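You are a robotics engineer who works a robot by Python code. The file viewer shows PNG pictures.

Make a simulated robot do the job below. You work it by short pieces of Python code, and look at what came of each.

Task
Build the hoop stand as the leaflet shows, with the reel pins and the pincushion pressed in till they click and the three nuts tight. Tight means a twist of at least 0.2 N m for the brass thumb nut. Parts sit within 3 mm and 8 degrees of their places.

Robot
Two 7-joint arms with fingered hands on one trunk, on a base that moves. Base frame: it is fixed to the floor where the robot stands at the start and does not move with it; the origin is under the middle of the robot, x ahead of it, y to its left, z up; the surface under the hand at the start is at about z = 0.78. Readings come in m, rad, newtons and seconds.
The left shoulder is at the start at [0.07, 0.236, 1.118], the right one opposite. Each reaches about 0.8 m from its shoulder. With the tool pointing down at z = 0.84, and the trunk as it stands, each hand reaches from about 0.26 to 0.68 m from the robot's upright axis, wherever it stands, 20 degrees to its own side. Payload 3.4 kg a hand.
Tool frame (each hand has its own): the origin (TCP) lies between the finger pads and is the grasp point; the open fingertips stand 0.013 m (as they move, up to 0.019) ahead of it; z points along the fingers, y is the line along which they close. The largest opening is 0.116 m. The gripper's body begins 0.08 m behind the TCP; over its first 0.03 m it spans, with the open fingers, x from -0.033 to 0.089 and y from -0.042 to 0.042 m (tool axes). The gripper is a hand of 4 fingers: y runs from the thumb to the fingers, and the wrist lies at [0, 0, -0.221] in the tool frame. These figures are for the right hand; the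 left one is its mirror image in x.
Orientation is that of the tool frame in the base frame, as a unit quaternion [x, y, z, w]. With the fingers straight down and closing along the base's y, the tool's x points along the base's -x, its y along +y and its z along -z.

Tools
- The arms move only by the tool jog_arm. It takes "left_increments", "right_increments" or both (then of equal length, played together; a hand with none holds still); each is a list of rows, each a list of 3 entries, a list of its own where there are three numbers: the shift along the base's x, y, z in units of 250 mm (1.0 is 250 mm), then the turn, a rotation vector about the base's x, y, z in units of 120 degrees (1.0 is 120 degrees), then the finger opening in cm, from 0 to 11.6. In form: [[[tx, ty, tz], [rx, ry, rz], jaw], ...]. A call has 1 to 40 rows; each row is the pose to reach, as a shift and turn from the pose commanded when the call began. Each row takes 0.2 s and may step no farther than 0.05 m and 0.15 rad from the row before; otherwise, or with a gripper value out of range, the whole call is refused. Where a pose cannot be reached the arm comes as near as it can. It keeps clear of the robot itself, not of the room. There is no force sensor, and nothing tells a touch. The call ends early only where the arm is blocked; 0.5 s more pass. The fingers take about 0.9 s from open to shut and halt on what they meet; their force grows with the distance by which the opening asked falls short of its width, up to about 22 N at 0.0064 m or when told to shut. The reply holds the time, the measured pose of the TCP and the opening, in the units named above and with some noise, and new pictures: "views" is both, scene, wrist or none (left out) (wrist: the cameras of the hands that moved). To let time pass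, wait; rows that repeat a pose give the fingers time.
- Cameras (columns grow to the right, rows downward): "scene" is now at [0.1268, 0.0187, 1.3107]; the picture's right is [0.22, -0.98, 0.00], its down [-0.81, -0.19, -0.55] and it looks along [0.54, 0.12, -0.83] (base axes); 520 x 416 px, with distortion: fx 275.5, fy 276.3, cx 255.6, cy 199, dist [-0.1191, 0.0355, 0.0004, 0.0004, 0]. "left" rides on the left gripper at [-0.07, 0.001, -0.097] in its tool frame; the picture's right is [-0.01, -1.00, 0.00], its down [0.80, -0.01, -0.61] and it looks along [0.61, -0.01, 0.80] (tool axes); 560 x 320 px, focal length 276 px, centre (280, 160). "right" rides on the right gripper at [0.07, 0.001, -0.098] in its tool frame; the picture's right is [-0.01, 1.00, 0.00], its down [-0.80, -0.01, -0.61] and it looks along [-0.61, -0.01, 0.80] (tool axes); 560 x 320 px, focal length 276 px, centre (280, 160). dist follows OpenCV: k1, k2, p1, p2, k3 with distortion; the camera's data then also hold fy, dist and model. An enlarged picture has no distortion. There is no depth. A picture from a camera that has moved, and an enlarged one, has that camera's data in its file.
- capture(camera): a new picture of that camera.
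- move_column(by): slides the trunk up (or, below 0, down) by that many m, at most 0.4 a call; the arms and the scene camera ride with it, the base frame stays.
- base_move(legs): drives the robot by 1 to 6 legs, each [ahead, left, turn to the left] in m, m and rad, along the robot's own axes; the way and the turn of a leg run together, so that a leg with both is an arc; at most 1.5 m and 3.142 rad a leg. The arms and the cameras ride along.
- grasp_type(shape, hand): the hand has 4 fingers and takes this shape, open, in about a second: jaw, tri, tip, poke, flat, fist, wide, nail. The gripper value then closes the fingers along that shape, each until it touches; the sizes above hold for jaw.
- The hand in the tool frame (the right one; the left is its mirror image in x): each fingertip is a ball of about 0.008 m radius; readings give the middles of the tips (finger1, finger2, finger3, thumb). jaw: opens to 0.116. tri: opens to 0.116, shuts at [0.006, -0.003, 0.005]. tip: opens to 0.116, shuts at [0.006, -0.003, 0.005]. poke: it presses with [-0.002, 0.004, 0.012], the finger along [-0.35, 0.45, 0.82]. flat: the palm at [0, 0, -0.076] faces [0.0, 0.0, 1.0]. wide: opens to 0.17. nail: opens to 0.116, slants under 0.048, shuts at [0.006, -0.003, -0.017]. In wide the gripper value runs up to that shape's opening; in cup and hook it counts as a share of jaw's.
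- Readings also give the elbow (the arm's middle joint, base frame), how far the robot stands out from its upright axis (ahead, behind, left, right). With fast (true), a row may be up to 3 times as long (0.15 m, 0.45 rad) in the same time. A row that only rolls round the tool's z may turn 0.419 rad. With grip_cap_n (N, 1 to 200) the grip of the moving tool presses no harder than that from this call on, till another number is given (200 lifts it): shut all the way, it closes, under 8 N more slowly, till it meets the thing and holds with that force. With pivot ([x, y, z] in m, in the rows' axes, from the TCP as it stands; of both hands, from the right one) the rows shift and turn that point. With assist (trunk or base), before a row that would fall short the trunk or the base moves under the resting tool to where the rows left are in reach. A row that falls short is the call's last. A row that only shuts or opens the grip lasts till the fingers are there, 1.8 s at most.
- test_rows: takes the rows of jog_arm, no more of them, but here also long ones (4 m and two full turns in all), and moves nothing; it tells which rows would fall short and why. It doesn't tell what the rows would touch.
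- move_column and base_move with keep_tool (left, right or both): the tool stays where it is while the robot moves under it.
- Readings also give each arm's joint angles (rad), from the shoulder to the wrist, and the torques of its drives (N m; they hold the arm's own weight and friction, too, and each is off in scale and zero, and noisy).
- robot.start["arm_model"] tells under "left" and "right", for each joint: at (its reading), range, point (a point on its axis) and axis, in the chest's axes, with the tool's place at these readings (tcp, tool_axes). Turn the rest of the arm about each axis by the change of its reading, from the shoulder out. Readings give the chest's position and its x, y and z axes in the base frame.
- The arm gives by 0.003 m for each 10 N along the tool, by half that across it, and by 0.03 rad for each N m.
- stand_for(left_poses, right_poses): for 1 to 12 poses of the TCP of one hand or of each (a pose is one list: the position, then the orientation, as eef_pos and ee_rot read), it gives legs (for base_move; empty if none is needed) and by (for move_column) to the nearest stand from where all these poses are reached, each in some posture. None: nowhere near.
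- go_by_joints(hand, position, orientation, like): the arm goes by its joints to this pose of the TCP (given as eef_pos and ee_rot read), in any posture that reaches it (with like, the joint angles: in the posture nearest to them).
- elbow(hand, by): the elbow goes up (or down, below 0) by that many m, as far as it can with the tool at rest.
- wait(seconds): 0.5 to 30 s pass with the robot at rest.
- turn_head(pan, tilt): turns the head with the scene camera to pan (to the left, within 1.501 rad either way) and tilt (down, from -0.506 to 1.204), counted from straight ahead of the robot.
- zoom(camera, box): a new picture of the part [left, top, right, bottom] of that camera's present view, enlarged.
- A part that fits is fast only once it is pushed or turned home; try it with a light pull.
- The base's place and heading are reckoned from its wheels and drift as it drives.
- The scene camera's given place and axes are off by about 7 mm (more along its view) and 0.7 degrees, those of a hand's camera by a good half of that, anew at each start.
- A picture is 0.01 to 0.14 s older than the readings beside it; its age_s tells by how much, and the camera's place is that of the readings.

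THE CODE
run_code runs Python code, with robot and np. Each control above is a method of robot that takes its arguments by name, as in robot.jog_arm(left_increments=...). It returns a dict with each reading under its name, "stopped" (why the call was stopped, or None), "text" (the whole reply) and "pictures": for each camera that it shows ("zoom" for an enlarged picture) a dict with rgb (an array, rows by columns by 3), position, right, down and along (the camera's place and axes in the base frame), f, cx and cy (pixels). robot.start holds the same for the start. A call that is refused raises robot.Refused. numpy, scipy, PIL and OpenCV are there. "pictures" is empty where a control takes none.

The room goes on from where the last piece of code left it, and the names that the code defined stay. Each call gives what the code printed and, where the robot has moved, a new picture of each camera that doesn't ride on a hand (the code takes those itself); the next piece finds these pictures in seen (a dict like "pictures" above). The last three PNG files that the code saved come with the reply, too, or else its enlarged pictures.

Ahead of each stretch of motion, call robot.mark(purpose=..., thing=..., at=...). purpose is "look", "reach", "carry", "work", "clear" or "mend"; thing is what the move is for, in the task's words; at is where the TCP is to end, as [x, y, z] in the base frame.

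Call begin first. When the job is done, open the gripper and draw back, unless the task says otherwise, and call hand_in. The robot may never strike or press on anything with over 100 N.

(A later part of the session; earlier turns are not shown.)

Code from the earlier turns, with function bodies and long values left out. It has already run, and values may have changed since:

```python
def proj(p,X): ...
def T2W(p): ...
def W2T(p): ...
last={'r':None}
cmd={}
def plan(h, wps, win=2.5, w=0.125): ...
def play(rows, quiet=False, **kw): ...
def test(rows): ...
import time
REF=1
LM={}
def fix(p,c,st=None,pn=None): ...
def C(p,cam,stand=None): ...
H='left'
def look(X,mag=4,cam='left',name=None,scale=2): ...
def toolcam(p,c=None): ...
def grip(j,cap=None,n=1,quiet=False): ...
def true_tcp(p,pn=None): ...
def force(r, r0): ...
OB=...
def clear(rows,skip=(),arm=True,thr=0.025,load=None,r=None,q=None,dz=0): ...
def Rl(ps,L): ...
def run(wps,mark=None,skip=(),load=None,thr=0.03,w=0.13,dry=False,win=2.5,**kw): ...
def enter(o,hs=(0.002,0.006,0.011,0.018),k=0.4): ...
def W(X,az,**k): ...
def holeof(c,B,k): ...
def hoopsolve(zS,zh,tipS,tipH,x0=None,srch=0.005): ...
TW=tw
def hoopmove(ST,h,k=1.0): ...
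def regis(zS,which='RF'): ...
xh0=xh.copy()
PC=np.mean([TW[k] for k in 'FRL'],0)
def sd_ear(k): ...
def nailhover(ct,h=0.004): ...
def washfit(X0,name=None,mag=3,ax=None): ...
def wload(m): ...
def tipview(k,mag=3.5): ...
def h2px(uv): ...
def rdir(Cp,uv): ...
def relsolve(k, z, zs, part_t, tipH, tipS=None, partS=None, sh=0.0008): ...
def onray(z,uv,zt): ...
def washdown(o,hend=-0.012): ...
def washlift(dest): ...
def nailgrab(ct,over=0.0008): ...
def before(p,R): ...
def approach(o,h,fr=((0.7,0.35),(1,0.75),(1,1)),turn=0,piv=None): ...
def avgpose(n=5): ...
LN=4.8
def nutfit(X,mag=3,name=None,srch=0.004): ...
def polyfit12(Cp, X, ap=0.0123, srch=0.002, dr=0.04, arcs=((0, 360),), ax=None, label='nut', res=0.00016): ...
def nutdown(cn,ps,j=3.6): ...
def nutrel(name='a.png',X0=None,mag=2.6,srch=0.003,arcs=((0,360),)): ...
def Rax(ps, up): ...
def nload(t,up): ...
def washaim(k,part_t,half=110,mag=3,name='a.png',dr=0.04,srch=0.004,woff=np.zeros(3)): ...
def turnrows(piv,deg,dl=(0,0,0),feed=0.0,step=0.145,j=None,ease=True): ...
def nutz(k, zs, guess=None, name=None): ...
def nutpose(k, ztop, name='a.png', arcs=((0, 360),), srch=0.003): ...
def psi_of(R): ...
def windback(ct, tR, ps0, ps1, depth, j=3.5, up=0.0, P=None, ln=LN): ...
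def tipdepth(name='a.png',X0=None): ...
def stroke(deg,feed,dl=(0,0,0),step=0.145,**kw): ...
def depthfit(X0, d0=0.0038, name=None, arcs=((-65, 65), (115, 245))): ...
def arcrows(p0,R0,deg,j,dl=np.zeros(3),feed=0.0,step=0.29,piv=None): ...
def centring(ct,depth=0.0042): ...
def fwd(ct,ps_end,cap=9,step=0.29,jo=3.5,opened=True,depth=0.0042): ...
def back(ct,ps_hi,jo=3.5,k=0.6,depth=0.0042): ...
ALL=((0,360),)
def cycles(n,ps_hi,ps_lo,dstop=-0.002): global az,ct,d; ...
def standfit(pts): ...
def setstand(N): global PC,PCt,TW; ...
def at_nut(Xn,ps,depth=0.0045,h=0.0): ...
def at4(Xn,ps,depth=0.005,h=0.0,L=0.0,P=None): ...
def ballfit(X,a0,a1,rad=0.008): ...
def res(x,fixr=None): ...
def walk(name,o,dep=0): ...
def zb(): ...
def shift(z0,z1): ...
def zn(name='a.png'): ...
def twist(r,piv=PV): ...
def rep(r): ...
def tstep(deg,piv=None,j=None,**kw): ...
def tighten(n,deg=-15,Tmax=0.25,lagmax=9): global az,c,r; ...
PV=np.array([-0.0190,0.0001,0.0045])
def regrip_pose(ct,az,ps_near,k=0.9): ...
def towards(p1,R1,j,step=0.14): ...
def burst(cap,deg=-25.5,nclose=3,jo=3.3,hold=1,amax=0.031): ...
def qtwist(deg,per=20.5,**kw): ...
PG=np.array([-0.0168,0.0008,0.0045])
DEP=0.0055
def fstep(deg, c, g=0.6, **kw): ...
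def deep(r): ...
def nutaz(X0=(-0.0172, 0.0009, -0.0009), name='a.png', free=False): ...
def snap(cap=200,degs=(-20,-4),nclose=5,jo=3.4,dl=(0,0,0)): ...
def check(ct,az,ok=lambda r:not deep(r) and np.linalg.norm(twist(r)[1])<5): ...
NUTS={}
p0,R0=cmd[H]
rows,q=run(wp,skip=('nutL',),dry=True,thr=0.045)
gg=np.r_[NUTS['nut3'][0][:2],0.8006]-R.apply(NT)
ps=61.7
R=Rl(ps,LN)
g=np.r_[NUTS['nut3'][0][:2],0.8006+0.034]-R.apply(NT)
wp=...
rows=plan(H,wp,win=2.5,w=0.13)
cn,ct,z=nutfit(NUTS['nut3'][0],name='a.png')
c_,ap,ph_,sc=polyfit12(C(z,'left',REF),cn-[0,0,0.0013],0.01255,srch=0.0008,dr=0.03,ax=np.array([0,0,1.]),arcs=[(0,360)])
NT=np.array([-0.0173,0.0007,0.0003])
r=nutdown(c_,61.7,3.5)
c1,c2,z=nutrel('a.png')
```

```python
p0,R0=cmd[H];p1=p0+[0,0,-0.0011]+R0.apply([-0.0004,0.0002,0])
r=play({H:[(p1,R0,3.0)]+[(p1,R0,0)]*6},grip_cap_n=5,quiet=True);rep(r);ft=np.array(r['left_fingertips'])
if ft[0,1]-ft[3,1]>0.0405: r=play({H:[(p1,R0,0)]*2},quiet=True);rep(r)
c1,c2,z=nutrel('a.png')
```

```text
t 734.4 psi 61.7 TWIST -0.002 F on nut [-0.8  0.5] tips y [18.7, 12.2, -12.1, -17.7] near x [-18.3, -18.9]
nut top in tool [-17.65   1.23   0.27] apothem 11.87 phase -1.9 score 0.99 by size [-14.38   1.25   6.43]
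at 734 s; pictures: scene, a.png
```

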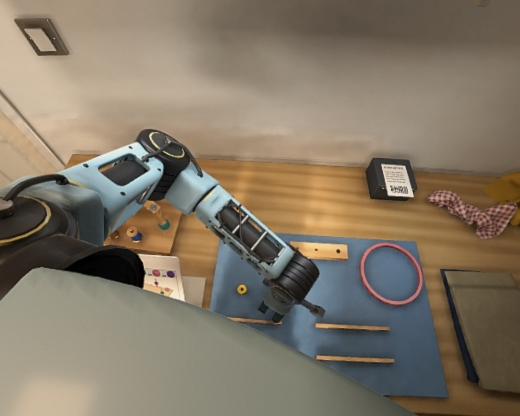

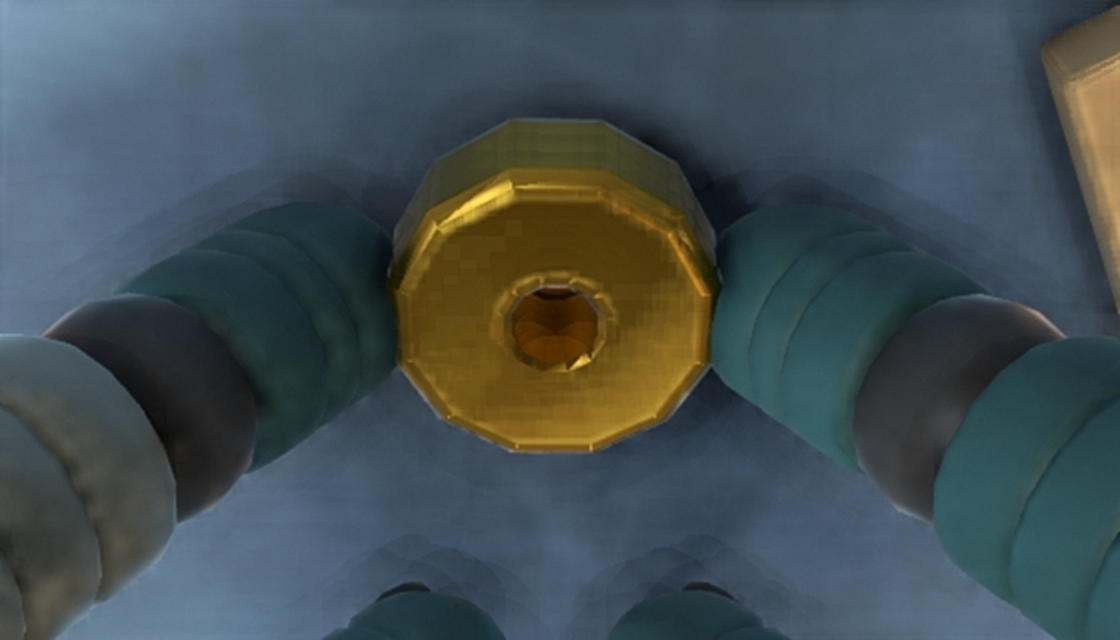

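```python
p0,R0=cmd[H];robot.mark(purpose='carry',thing='second brass thumb nut',at=[float(x) for x in TW['F']+[0,0,0.01]])
r=play({H:[(p0,R0,0),(p0,R0,0),(p0+[0,0,0.004],R0,0),(p0+[0,0,0.012],R0,0),(p0+[0,0,0.024],R0,0),(p0+[0,0,0.034],R0,0)]},quiet=True);rep(r);print(r['left_fingertips'])
c1,c2,z=nutrel('a.png',arcs=((-60,60),(120,240)),mag=4)
```

```text
t 736.1 psi 61.6 TWIST 0.016 F on nut [-0.1  0.5] tips y [18.7, 12.2, -11.5, -17.7] near x [-18.3, -18.9]
[[-0.0183, 0.0187, 0.0041], [0.0188, 0.0122, 0.0014], [0.0193, -0.0115, 0.0019], [-0.0189, -0.0177, 0.0042]]
nut top in tool [-18.36   1.09   0.2 ] apothem 12.44 phase 0.6 score 1.14 by size [-17.63   1.09   1.6 ]
at 736 s; pictures: scene, a.png
```

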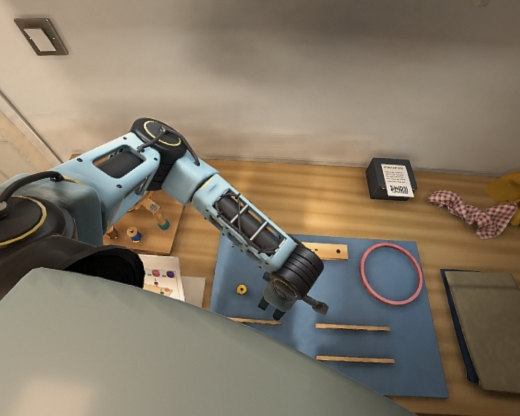

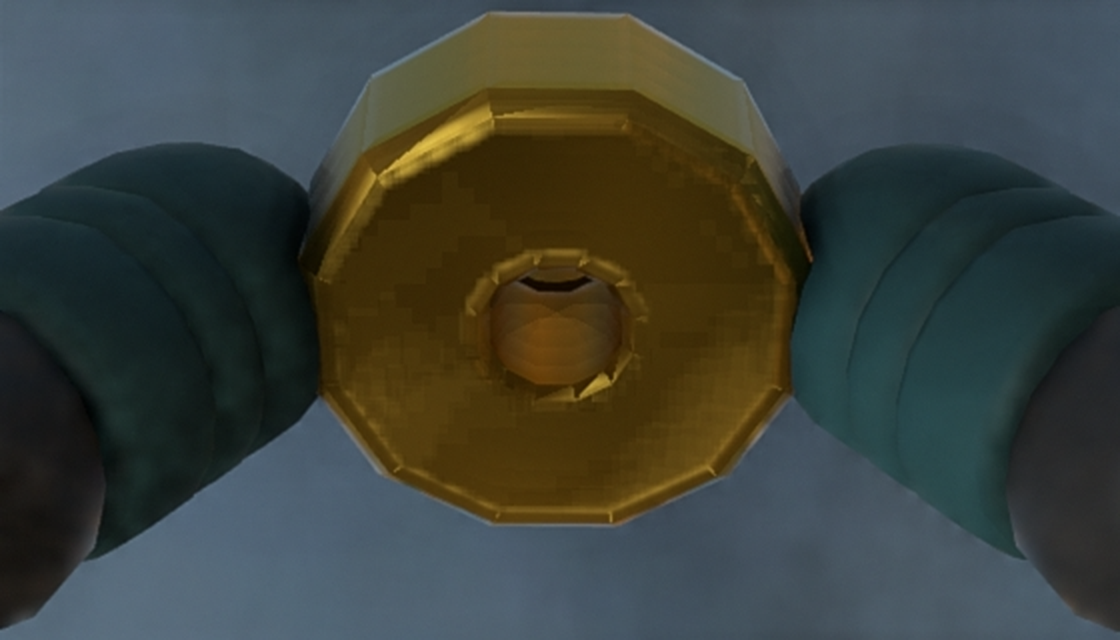

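```python
OB.pop('nut3',None);ntop=np.array([-0.0180,0.0011,0.0010]);nup=np.array([0.07,0,-0.9975]);nbot=ntop-nup*0.0141
p0,R0=cmd[H];R=Rax(98,nup);g=TW['F']+[0,0,0.020]-R.apply(nbot)
wp=[dict(p=p0+[0,0,0.04],v=0.03),dict(p=T2W(np.array([0.61,-0.04,0.935])),R=Rax(72,nup),v=0.045),dict(p=T2W(np.array([0.73,0.17,0.98])),R=R,v=0.045),dict(p=g+[0,0,0.014],v=0.03),dict(p=g,v=0.015)]
rows,q=run(wp,mark=('carry','second brass thumb nut',g),load=nload(ntop,nup),thr=0.04)
if q is not None:
    o,c,z=washaim('F',nbot,name='a.png');zs=look(LM['tipF']+[0,0,0.01],6,'scene','b.png')
```

```text
20 rows; rodF 19mm(load,19), wall 31mm(wrist,19), wF 34mm(load,19), earF 36mm(load,19), mat 38mm(load,0), hoop 38mm(f-1-1,19), spF 40mm(load,19)
   ik err 0.0 joint margin 0.31 end q [ 1.38  1.41 -1.76  1.2   1.62 -1.23  0.37] elbow [0.5222 0.2938 1.2809]
t=741.1 stop=None left p=[0.69   0.5021 0.9549] err_mm=[ 0.4823  1.8719 -0.1688] rot_err_deg=[ 0.13  0.22 -0.2 ] w=0.0223
   q=[1.346, 1.419, -1.719, 1.215, 1.6, -1.237, 0.375] tq=[7.73, 3.35, 5.25, -0.43, -0.05, -0.02, 0.02] elbowT=[0.5207 0.3013 1.2794] chest=[0.2083, -0.0406, 1.3]
washer r 9.98 score 1.08 offset T [-2.    0.32 20.14] arm says [-0.67  2.29 20.14]
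at 741 s; pictures: scene, a.png, b.png
```

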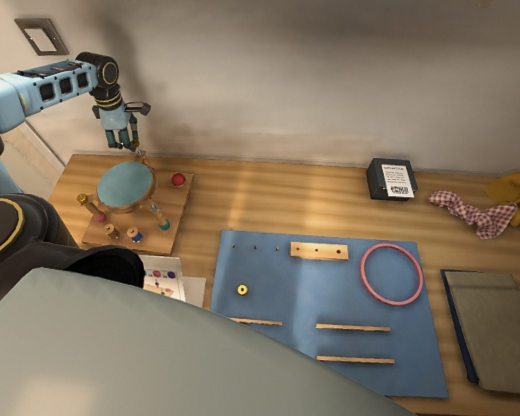

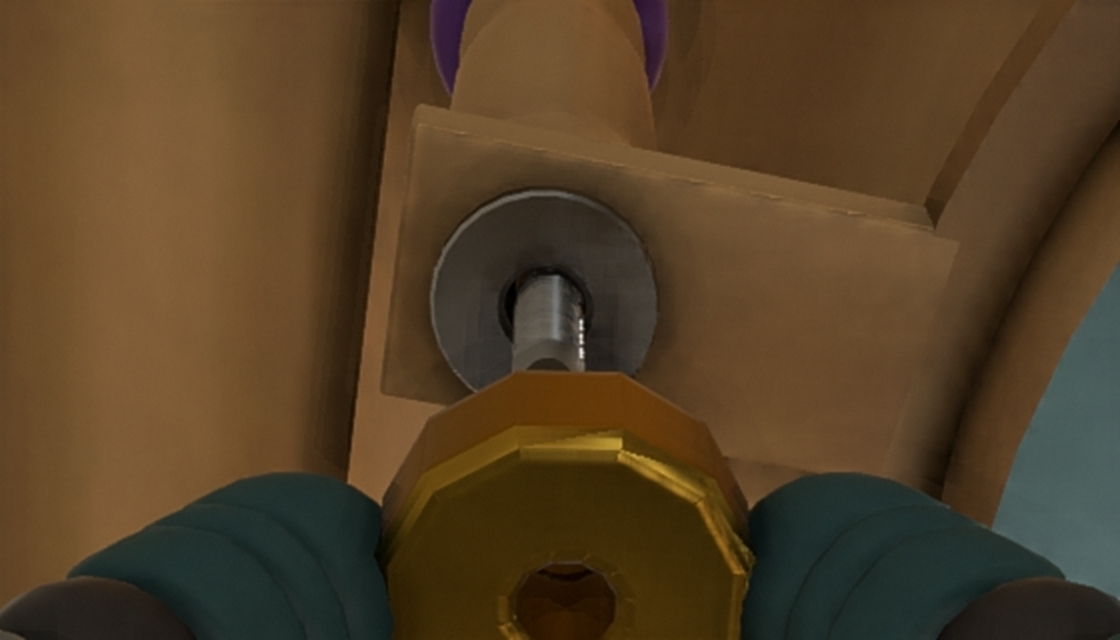

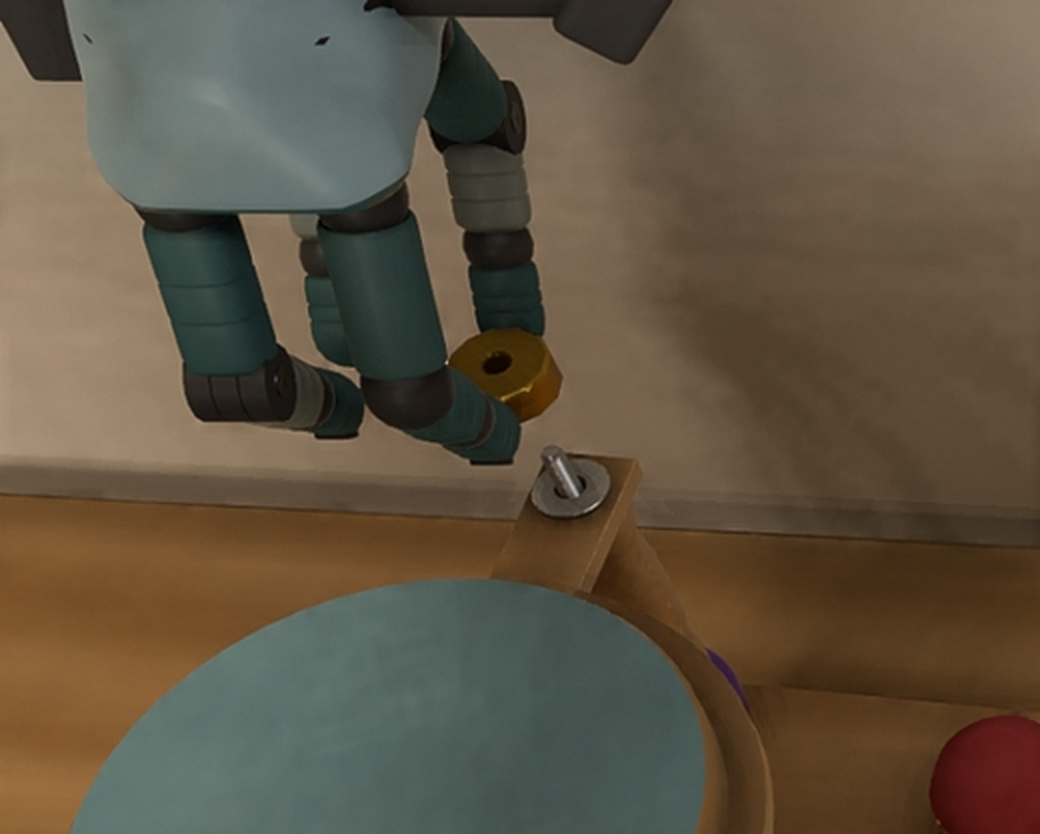

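```python
import inspect
o,c,z=washaim('F',nbot,woff=T2W(np.array([0.00035,0,0]))*[1,1,0])
robot.mark(purpose='carry',thing='brass thumb nut',at=[float(x) for x in cmd[H][0]-o+[0,0,-0.008]])
r=approach(o,0.004)
o,c,z=washaim('F',nbot,woff=T2W(np.array([0.00035,0,0]))*[1,1,0])
```

```text
washer r 9.98 score 1.08 offset T [-1.65  0.33 20.14] arm says [-0.67  2.29 20.14]
t=742.0 stop=None left p=[0.6908 0.5006 0.9384] err_mm=[-0.3877  0.2098 -0.5249] rot_err_deg=[-0.03  0.19 -0.2 ] w=0.0223
   q=[1.309, 1.391, -1.73, 1.182, 1.618, -1.196, 0.372] tq=[7.04, 3.46, 4.86, -0.48, -0.05, 0.08, 0.0] elbowT=[0.5263 0.2978 1.277 ] chest=[0.2083, -0.0405, 1.3]
washer r 10.11 score 1.04 offset T [-0.86 -1.1   3.41] arm says [ 0.78 -0.12  3.41]
at 742 s; pictures: scene, a.png
```

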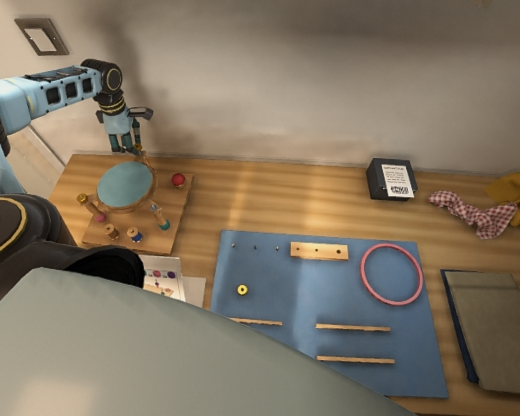

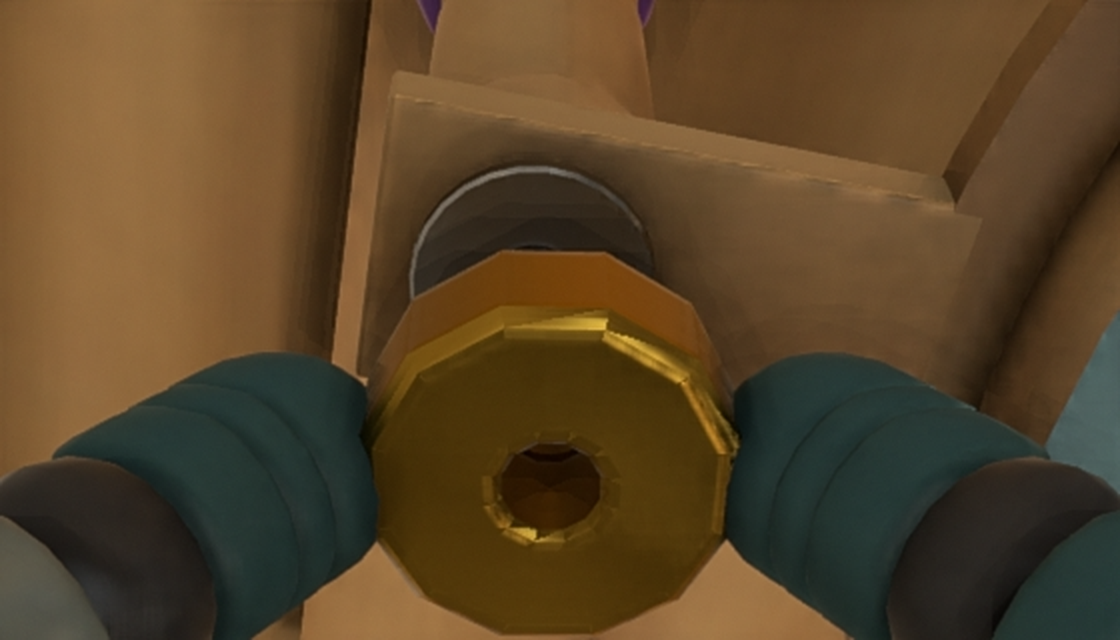

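```python
o,c,z=washaim('F',nbot,woff=T2W(np.array([0.00035,0,0]))*[1,1,0],mag=4,name='b.png')
cc,az=nutaz(ntop,'a.png',free=True)
print(ntop,nbot)
```

```text
washer r 10.03 score 1.07 offset T [-0.9  -1.01  3.41] arm says [ 0.78 -0.12  3.41]
   top in tool [-18.    1.1   1.1] ap 12.52 sc 0.93 flat az 7.4 lag from corner grip 14.4
[-0.018   0.0011  0.001 ] [-0.019   0.0011  0.0151]
at 742 s; pictures: b.png, a.png
```

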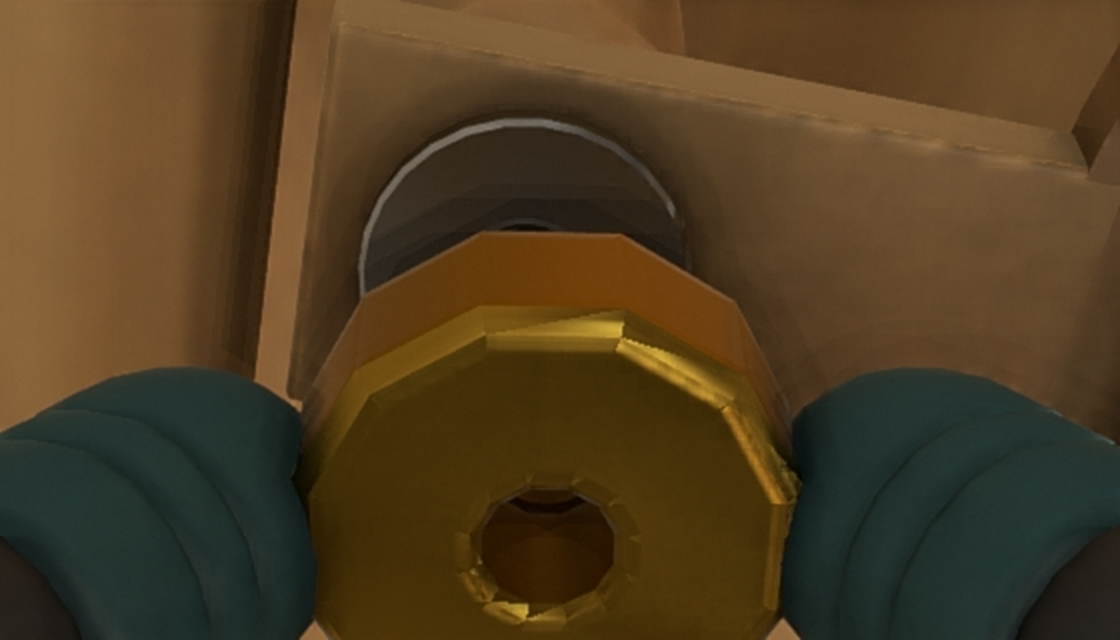

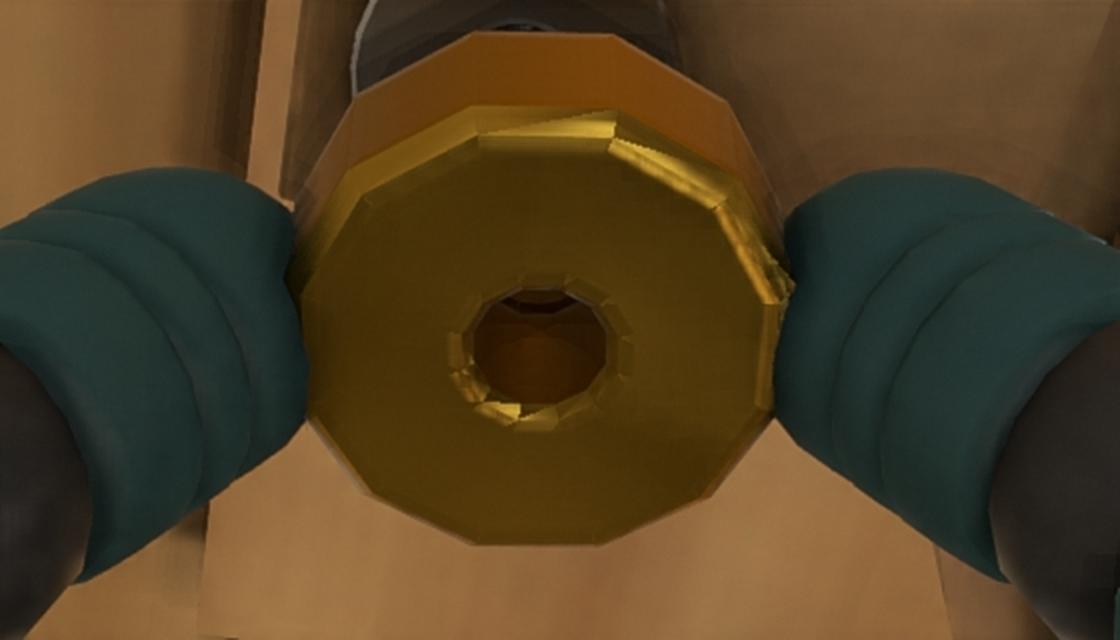

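```python
r0=last['r']
r=enter(o,hs=(0.0012,0.0035,0.007,0.011,0.0145),k=0.8)
rep(r);print(force(r,r0).round(1))
d,ct,az=depthfit(ntop,0.004,'a.png',arcs=ALL)
tp,tR=avgpose();print('nut top z',(tp+tR.apply(ct))[2])
```

```text
t=743.3 stop=None left p=[0.6909 0.5015 0.9251] err_mm=[-0.7417  0.126   0.6751] rot_err_deg=[-0.03  0.19 -0.2 ] w=0.0222
   q=[1.272, 1.363, -1.735, 1.145, 1.639, -1.155, 0.358] tq=[5.74, 2.51, 3.96, -0.45, 0.29, -0.08, -0.07] elbowT=[0.5285 0.2889 1.2705] chest=[0.2078, -0.0411, 1.3001]
t 743.3 psi 97.8 TWIST -0.052 F on nut [-0.7 -1.4] tips y [18.7, 12.2, -11.5, -17.7] near x [-18.3, -18.9]
[-2.6 -1.1  6.6]
tip depth 3.99 (score 0.84 ) top in tool [-16.    1.2   2.5] ap 12.21 flat az 9.1 hand 97.8 lag 1.3
nut top z 0.9205247649207557
at 743 s; pictures: scene, a.png
```

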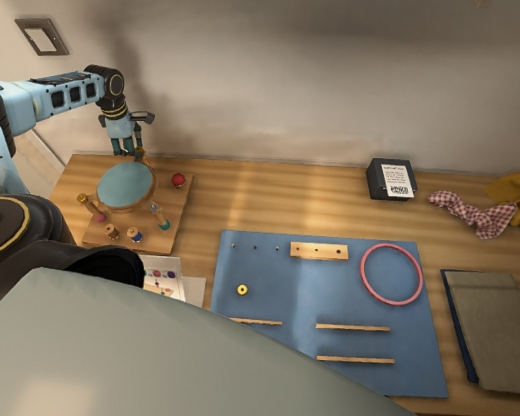

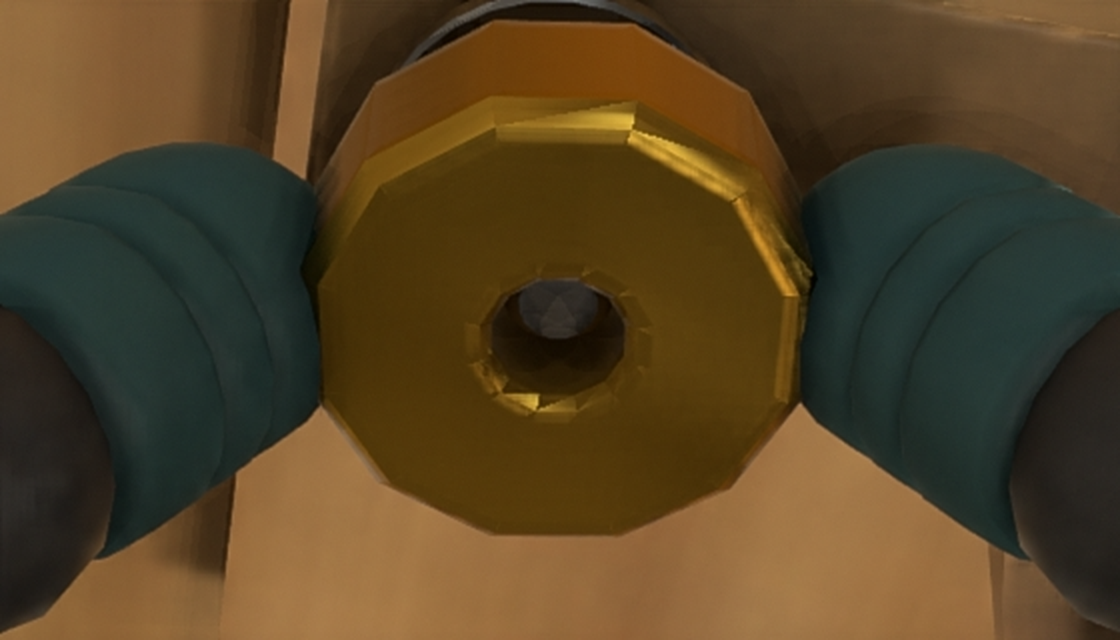

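```python
cc,az=nutaz(ntop,None,free=True)
p0,R0=cmd[H];piv=PV+(cc-PG)*[1,1,0]*0.7;print(piv)
rows=arcrows(p0,R0,-178,0,feed=0.0003,step=0.2,piv=piv)
q=clear(rows,skip=('rodF','wF'),thr=0.03);print(test({H:rows[::1]})[:200])
rows_o=[(p,R,3.5) for p,R,j in rows];q=clear(rows_o,skip=('rodF','wF'),thr=0.03)
```

```text
top in tool [-15.9   1.4   2.6] ap 12.17 sc 0.97 flat az 9.1 lag from corner grip -13.9
[-0.0184  0.0005  0.0045]
17 rows; earF 8mm(f-1-1,16), spF 12mm(f-1-1,16), wall 16mm(plug,8), hoop 21mm(f-1-1,1), flange 21mm(f-1-1,1)
   ik err 0.0 joint margin 0.19 end q [ 1.22  1.34 -1.66  1.12  1.77 -1.12 -2.81] elbow [0.5328 0.2846 1.2673]
every row is in reach
left fingertips at the last pose, as now bent (base frame): [[0.683, 0.478, 0.917], [0.706, 0.447, 0.922], [0.727, 0.457, 0.922], [0.716, 0.494, 0.917]]
17 rows; earF 8mm(f-11,16), wall 8mm(f1-1,13), hoop 8mm(f-1-1,1), flange 10mm(f-1-1,1), spF 15mm(f-1-1,9)
   ik err 0.0 joint margin 0.19 end q [ 1.22  1.34 -1.66  1.12  1.77 -1.12 -2.81] elbow [0.5328 0.2846 1.2673]
at 743 s; pictures: scene, 2306_zoom.png
```

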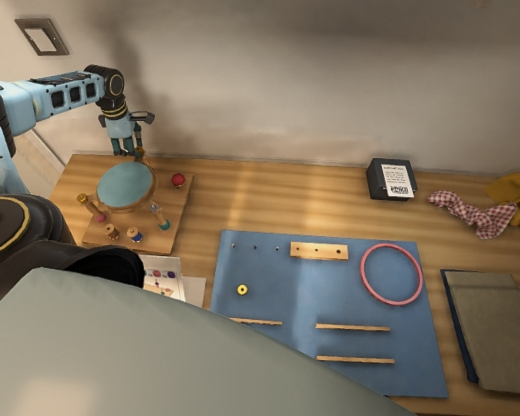

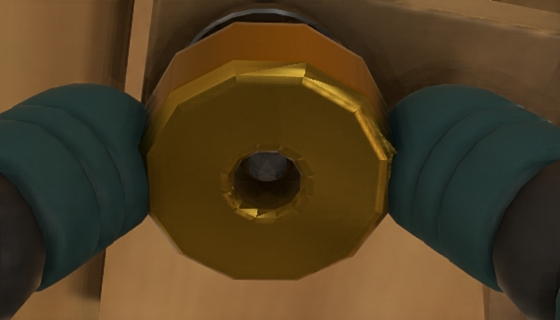

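```python
p0,R0=cmd[H];piv=np.array([-0.0192,0.0004,0.0045])
rows=arcrows(p0,R0,-178,0,feed=0.0002,step=0.2,piv=piv)
robot.mark(purpose='work',thing='brass thumb nut',at=[float(x) for x in rows[-1][0]])
r=play({H:rows},fast=True,quiet=True);time.sleep(0.3);rep(r);print(force(r,r0).round(1),r['stopped'])
d,ct,az=depthfit(ntop,0.0036,'a.png',arcs=ALL)
```

```text
t 747.2 psi -79.9 TWIST -0.066 F on nut [0.6 0.7] tips y [18.7, 12.2, -11.5, -17.7] near x [-18.3, -18.9]
[-1.2 -2.   0.9] None
tip depth 3.44 (score 1.01 ) top in tool [-15.5   1.3   3. ] ap 12.08 flat az 15.5 hand -80.0 lag 5.5
at 747 s; pictures: scene, a.png
```

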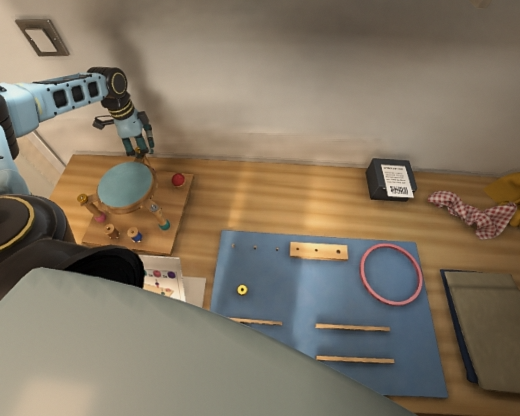

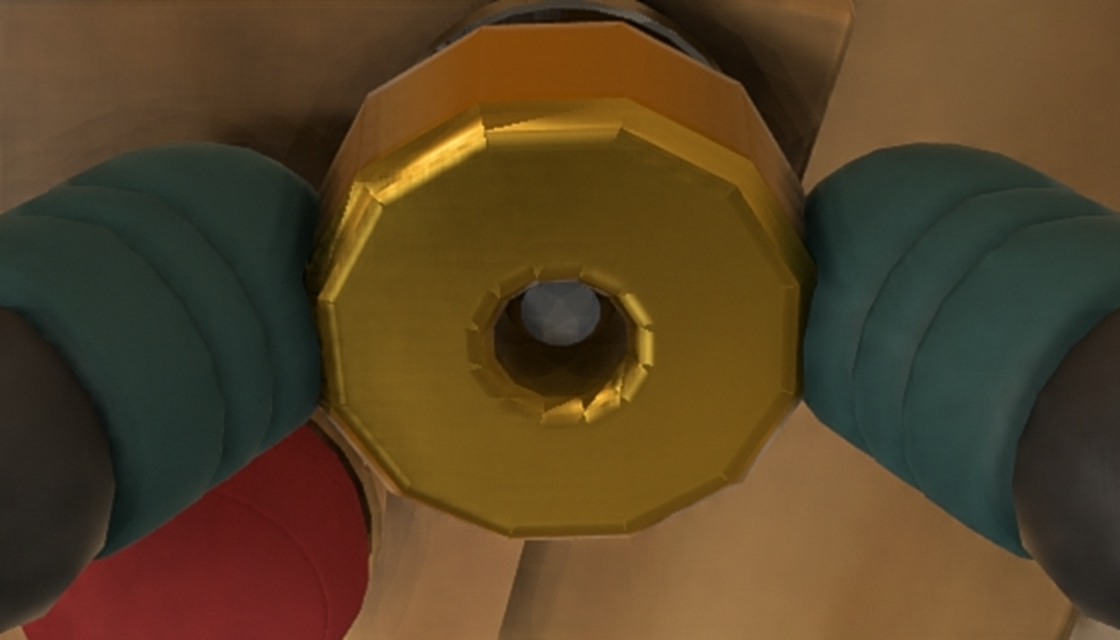

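```python
def onplane(ct,d):
    # slide the fitted top centre along the sight line to the height the nut must have
    pc=robot.capture(camera='left')['pictures']['left'];tp,tR=true_tcp(pc);c0=toolcam(pc)['position']
    a=tp+tR.apply(c0);b=tp+tR.apply(ct);k=(0.9187+d-a[2])/(b[2]-a[2]);return c0+(ct-c0)*k
ct=onplane(ct,d);print((ct*1000).round(1))
robot.mark(purpose='work',thing='brass thumb nut',at=[float(x) for x in cmd[H][0]])
r=grip(3.3,cap=9,quiet=True)
r=back(ct,103,jo=3.3,k=0.7,depth=DEP);print(r['stopped'],r['time_s'])
d,ct,az=depthfit(np.array([-0.0172,0.0009,-0.0008]),0.0034,'a.png',arcs=ALL);ct=onplane(ct,d);print((ct*1000).round(1))
```

```text
[-16.7   1.3   0.9]
None 751.4
tip depth 3.54 (score 1.0 ) top in tool [-17.1   0.9  -0.8] ap 12.54 flat az 12.1 hand 102.8 lag -0.8
[-16.9   0.9  -0.5]
at 751 s; pictures: scene, a.png
```

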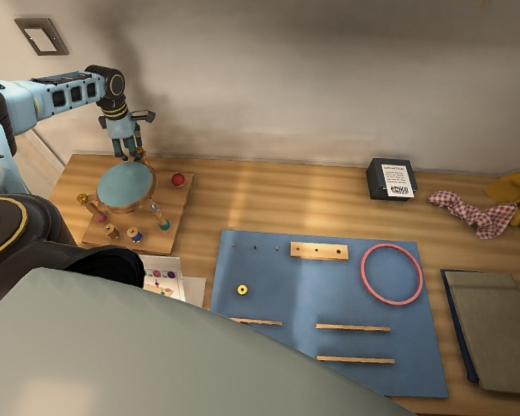

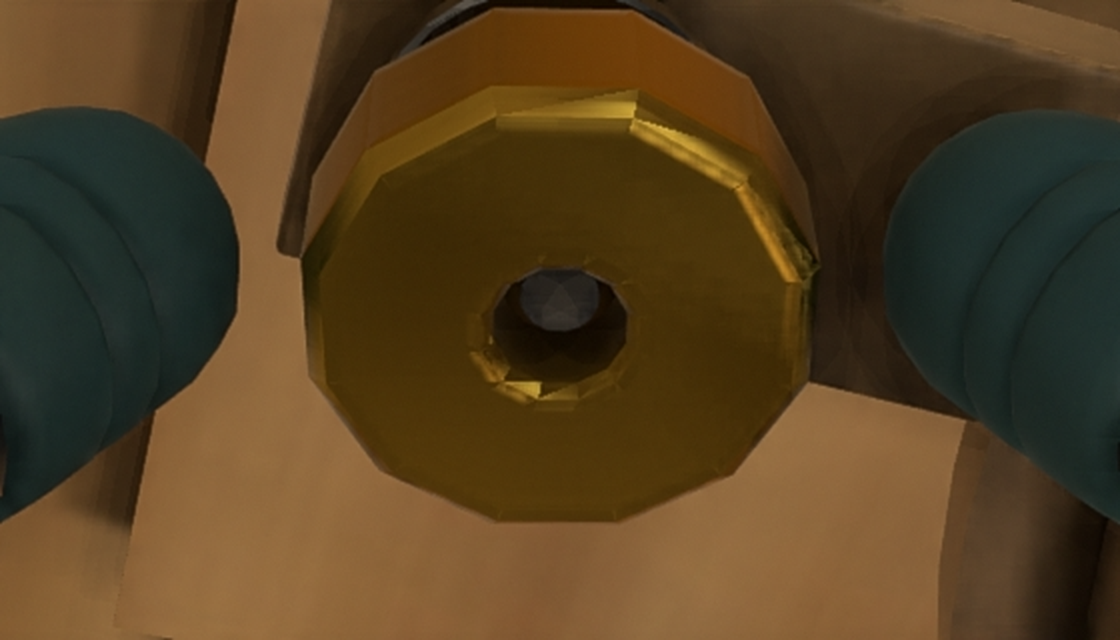

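```python
def cyc(n,ps_hi,ps_lo,cap=9,jo=3.3,dstop=0.0004):
    global d,ct,az
    for i in range(n):
        p0,R0=cmd[H];dl=centring(ct,DEP);deg=-((psi_of(R0)-ps_lo)%360);rows=[]
        if np.linalg.norm(dl[:2])>0.0010: p0=p0+dl*0.8;rows.append((p0,R0,3.1));dl=dl*0
        rows+=[(p0,R0,0)]+arcrows(p0,R0,deg,0,feed=abs(deg)/360*0.00075)
        robot.mark(purpose='work',thing='brass thumb nut',at=[float(x) for x in rows[-1][0]])
        r=play({H:rows},fast=True,grip_cap_n=cap,quiet=True);rep(r)
        if r['stopped'] or np.linalg.norm(twist(r)[1])>4: grip(jo,quiet=True);print('halt');break
        p0,R0=cmd[H];rows=[(p0,R0,jo)]+arcrows(p0,R0,(ps_hi-psi_of(R0))%360,jo,dl*0.6)
        r=play({H:rows},fast=True,quiet=True);time.sleep(0.25)
        d,ct,az=depthfit(np.array([-0.0172,0.0009,-0.0008]),max(d-0.00037,0),'a.png',arcs=ALL);ct=onplane(ct,d);print('   ct',(ct*1000).round(1))
        if r['stopped'] or d<dstop or np.linalg.norm((ct-PG)[:2])>0.003: break
cyc(4,102.5,-78)
```

```text
t 755.0 psi -78.3 TWIST -0.075 F on nut [3.5 1.9] tips y [18.7, 6.3, -4.6, -16.4] near x [-19.6, -18.8]
tip depth 3.31 (score 0.99 ) top in tool [-16.    1.1  -1.3] ap 12.72 flat az 25.2 hand 102.4 lag 12.8
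   ct [-16.1   1.1  -1.6]
t 762.4 psi -78.2 TWIST -0.073 F on nut [ 2.6 -5. ] tips y [17.8, 3.5, -7.9, -18.1] near x [-19.4, -19.2]
halt
at 764 s; pictures: scene, a.png
```

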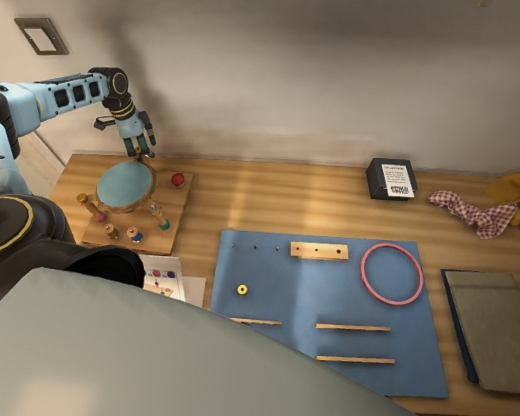

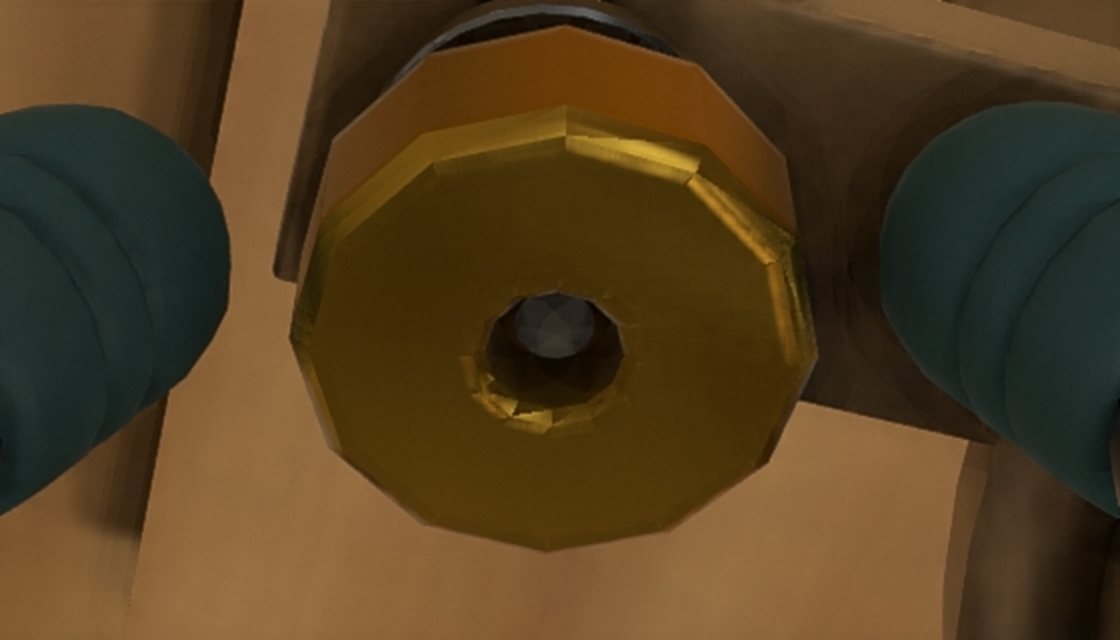

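```python
d,ct,az=depthfit(np.array([-0.0172,0.0009,-0.0008]),0.003,'a.png',arcs=ALL);ct=onplane(ct,d);print('   ct',(ct*1000).round(1))
tp,tR=avgpose();print('nut at',W2T(tp+tR.apply(ct)).round(4), 'cmd pivot',W2T(cmd[H][0]+cmd[H][1].apply(PV)).round(4))
zS=look(PC-[0,0,.02],3,'scene','b.png');Cs=fix(C(zS,'scene',REF),np.zeros(6),None,xh0[12:18])
for k in 'FRL': print(k,np.round(np.array(proj(Cs,TW[k]))*2+0.5,1))
```

```text
tip depth 2.84 (score 1.08 ) top in tool [-19.5   1.1  -2.1] ap 12.86 flat az 11.0 hand -78.0 lag -0.9
   ct [-19.8   1.1  -2.6]
nut at [0.8116 0.2606 0.9215] cmd pivot [0.8101 0.2611 0.916 ]
F [619.  216.5]
R [697.6 521. ]
L [276.1 476.5]
at 764 s; pictures: a.png, b.png
```

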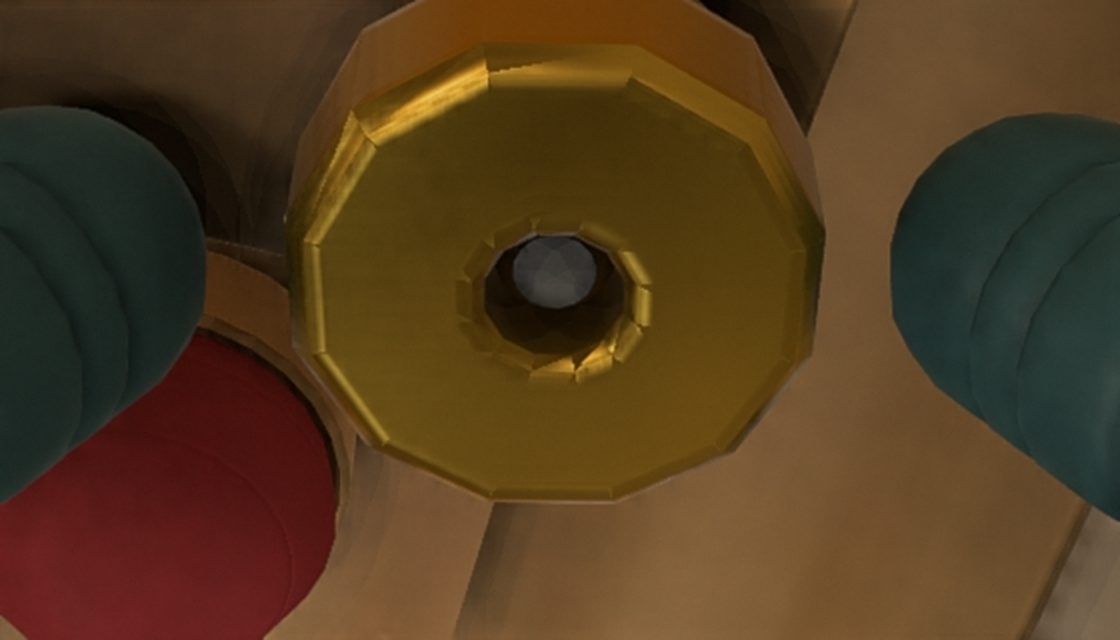

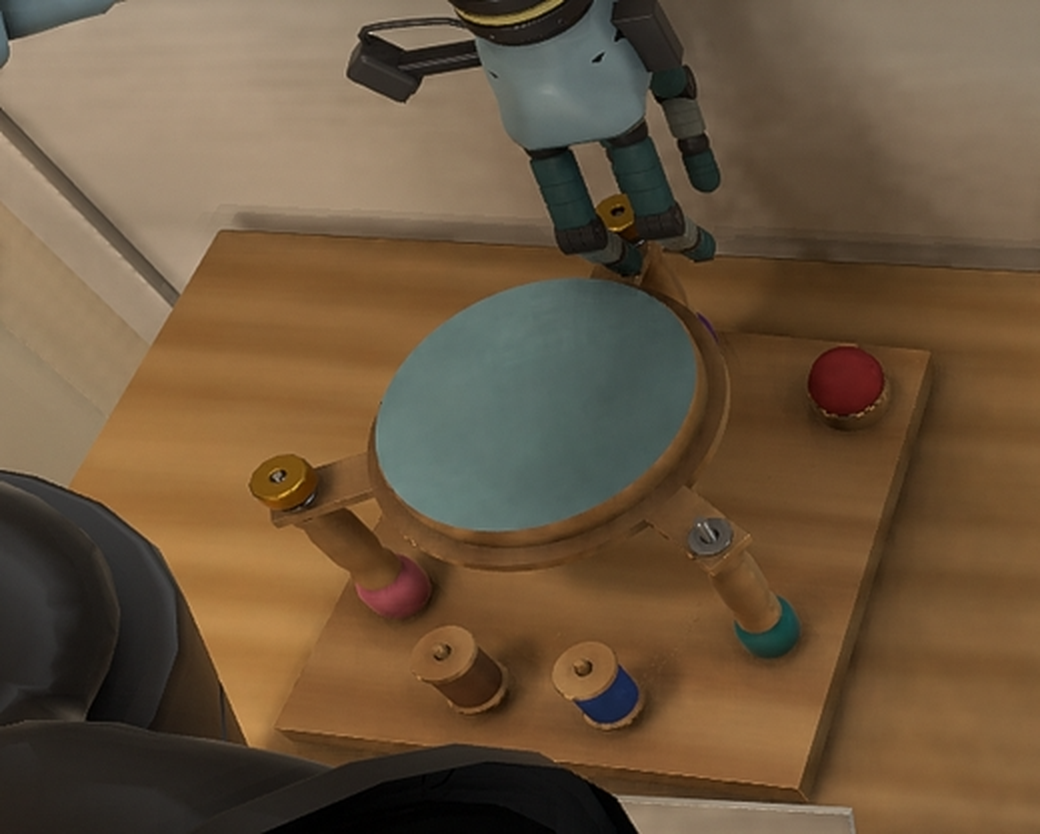

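```python
PVc=np.array([-0.0181,0.0003,0.0045])
def meas_nut(d0):
    global d,ct,az
    d,ct,az=depthfit(np.array([-0.0172,0.0009,-0.0008]),d0,'a.png',arcs=ALL);ct=onplane(ct,d);print('   ct',(ct*1000).round(1))
def backs(ps_hi,jo=3.3,k=0.75,pre=False):
    p0,R0=cmd[H];rows=([(p0,R0,jo)] if pre else [])+arcrows(p0,R0,(ps_hi-psi_of(R0))%360,jo,centring(ct,DEP)*k,piv=PVc)
    robot.mark(purpose='work',thing='brass thumb nut',at=[float(x) for x in rows[-1][0]])
    r=play({H:rows},fast=True,quiet=True);time.sleep(0.25);return r
def fwds(ps_lo,cap=9,jo=3.3,step=0.29):
    p0,R0=cmd[H];dl=centring(ct,DEP);deg=-((psi_of(R0)-ps_lo)%360);rows=[]
    if np.linalg.norm(dl[:2])>0.0010: p0=p0+dl*0.8;rows.append((p0,R0,3.1))
    rows+=[(p0,R0,0)]+arcrows(p0,R0,deg,0,feed=abs(deg)/360*0.00075,piv=PVc,step=step)
    robot.mark(purpose='work',thing='brass thumb nut',at=[float(x) for x in rows[-1][0]])
    r=play({H:rows},fast=True,grip_cap_n=cap,quiet=True);rep(r);r2=grip(jo,quiet=True);return r
def cyc(n,ps_hi,ps_lo,cap=9,dstop=0.0004):
    for i in range(n):
        r=backs(az+30*np.round((ps_hi-az)/30));meas_nut(d)
        if r['stopped'] or np.linalg.norm((ct-PG)[:2])>0.003: break
        r=fwds(ps_lo,cap);meas_nut(max(d-0.00037,0))
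        if r['stopped'] or d<dstop or np.linalg.norm(twist(r)[1])>6 or deep(r) or np.linalg.norm((ct-PG)[:2])>0.0035: print('halt');break
cyc(3,98,-80)
```

```text
tip depth 2.92 (score 0.96 ) top in tool [-17.    0.7  -1. ] ap 12.62 flat az 11.4 hand 101.2 lag 0.2
   ct [-16.9   0.7  -0.9]
t 770.0 psi -80.3 TWIST -0.068 F on nut [-0.7  1.8] tips y [18.7, 6.4, -5.1, -18.0] near x [-18.6, -17.8]
tip depth 2.49 (score 1.31 ) top in tool [-15.3   0.5  -0.7] ap 12.57 flat az 19.5 hand -80.3 lag 9.8
   ct [-15.    0.5  -0.2]
tip depth 2.49 (score 1.21 ) top in tool [-16.4   1.5  -1.4] ap 12.74 flat az 19.1 hand 109.4 lag -0.3
   ct [-16.4   1.5  -1.3]
t 778.6 psi -80.0 TWIST 0.0 F on nut [2.  0.3] tips y [16.9, 4.3, -3.5, -15.9] near x [-19.3, -18.0]
tip depth 2.05 (score 1.29 ) top in tool [-15.4   0.8   0.8] ap 12.16 flat az 19.3 hand -80.1 lag 9.4
   ct [-16.3   0.8  -0.8]
tip depth 2.11 (score 1.26 ) top in tool [-16.1   1.1  -1.1] ap 12.66 flat az 19.3 hand 109.4 lag -0.1
   ct [-16.4   1.1  -1.5]
t 786.6 psi -80.2 TWIST -0.054 F on nut [-0.8 -2.2] tips y [17.7, 5.8, -6.1, -18.0] near x [-18.4, -18.6]
tip depth 1.64 (score 1.33 ) top in tool [-15.5  -0.3   0.4] ap 12.26 flat az 23.2 hand -80.2 lag 13.4
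   ct [-16.6  -0.3  -1.6]
at 788 s; pictures: scene, a.png
```

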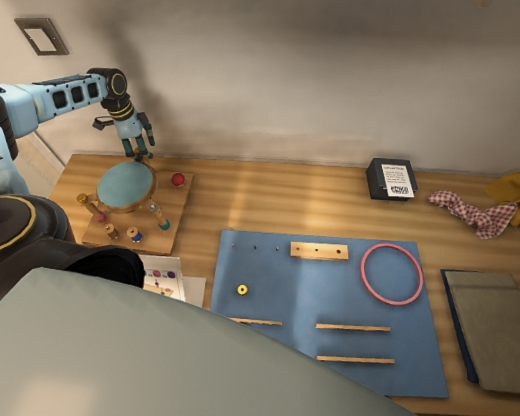

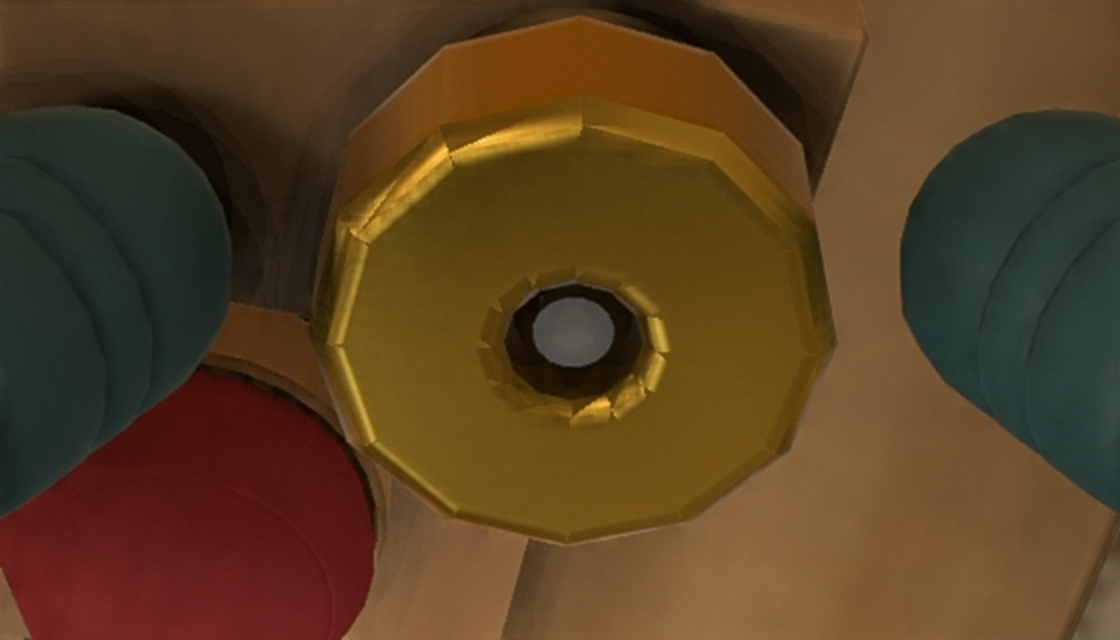

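```python
def cyc(n,ps_hi,ps_lo,cap=9,dstop=0.0004):
    for i in range(n):
        r=backs(ps_hi);meas_nut(d)
        if r['stopped'] or np.linalg.norm((ct-PG)[:2])>0.003: break
        r=fwds(ps_lo,cap);meas_nut(max(d-0.0004,0))
        if r['stopped'] or d<dstop or np.linalg.norm(twist(r)[1])>6 or deep(r) or np.linalg.norm((ct-PG)[:2])>0.0035: print('halt');break
PVc=np.array([-0.0184,0.0003,0.0045])
cyc(3,104,-80,dstop=0.0006)
```

```text
tip depth 1.7 (score 1.18 ) top in tool [-16.5  -0.2  -1. ] ap 12.62 flat az 23.5 hand 103.9 lag 9.7
   ct [-16.6  -0.2  -1.2]
t 794.3 psi -80.2 TWIST -0.031 F on nut [ 2.4 -2. ] tips y [18.4, 5.2, -6.3, -17.0] near x [-17.9, -19.0]
tip depth 1.28 (score 1.37 ) top in tool [-17.2   2.3  -0.7] ap 12.52 flat az 27.7 hand -80.0 lag -12.3
   ct [-17.2   2.3  -0.6]
tip depth 1.29 (score 1.21 ) top in tool [-17.7   1.6  -0.8] ap 12.54 flat az 28.1 hand 103.8 lag 14.3
   ct [-17.1   1.6   0.3]
t 801.9 psi -80.3 TWIST -0.058 F on nut [ 2.5 -6.9] tips y [14.7, 3.6, -5.5, -14.0] near x [-19.0, -19.2]
tip depth 0.77 (score 1.42 ) top in tool [-15.7  -0.5   0.5] ap 12.24 flat az 23.4 hand -80.2 lag 13.6
   ct [-15.8  -0.5   0.2]
halt
at 803 s; pictures: scene, a.png
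```

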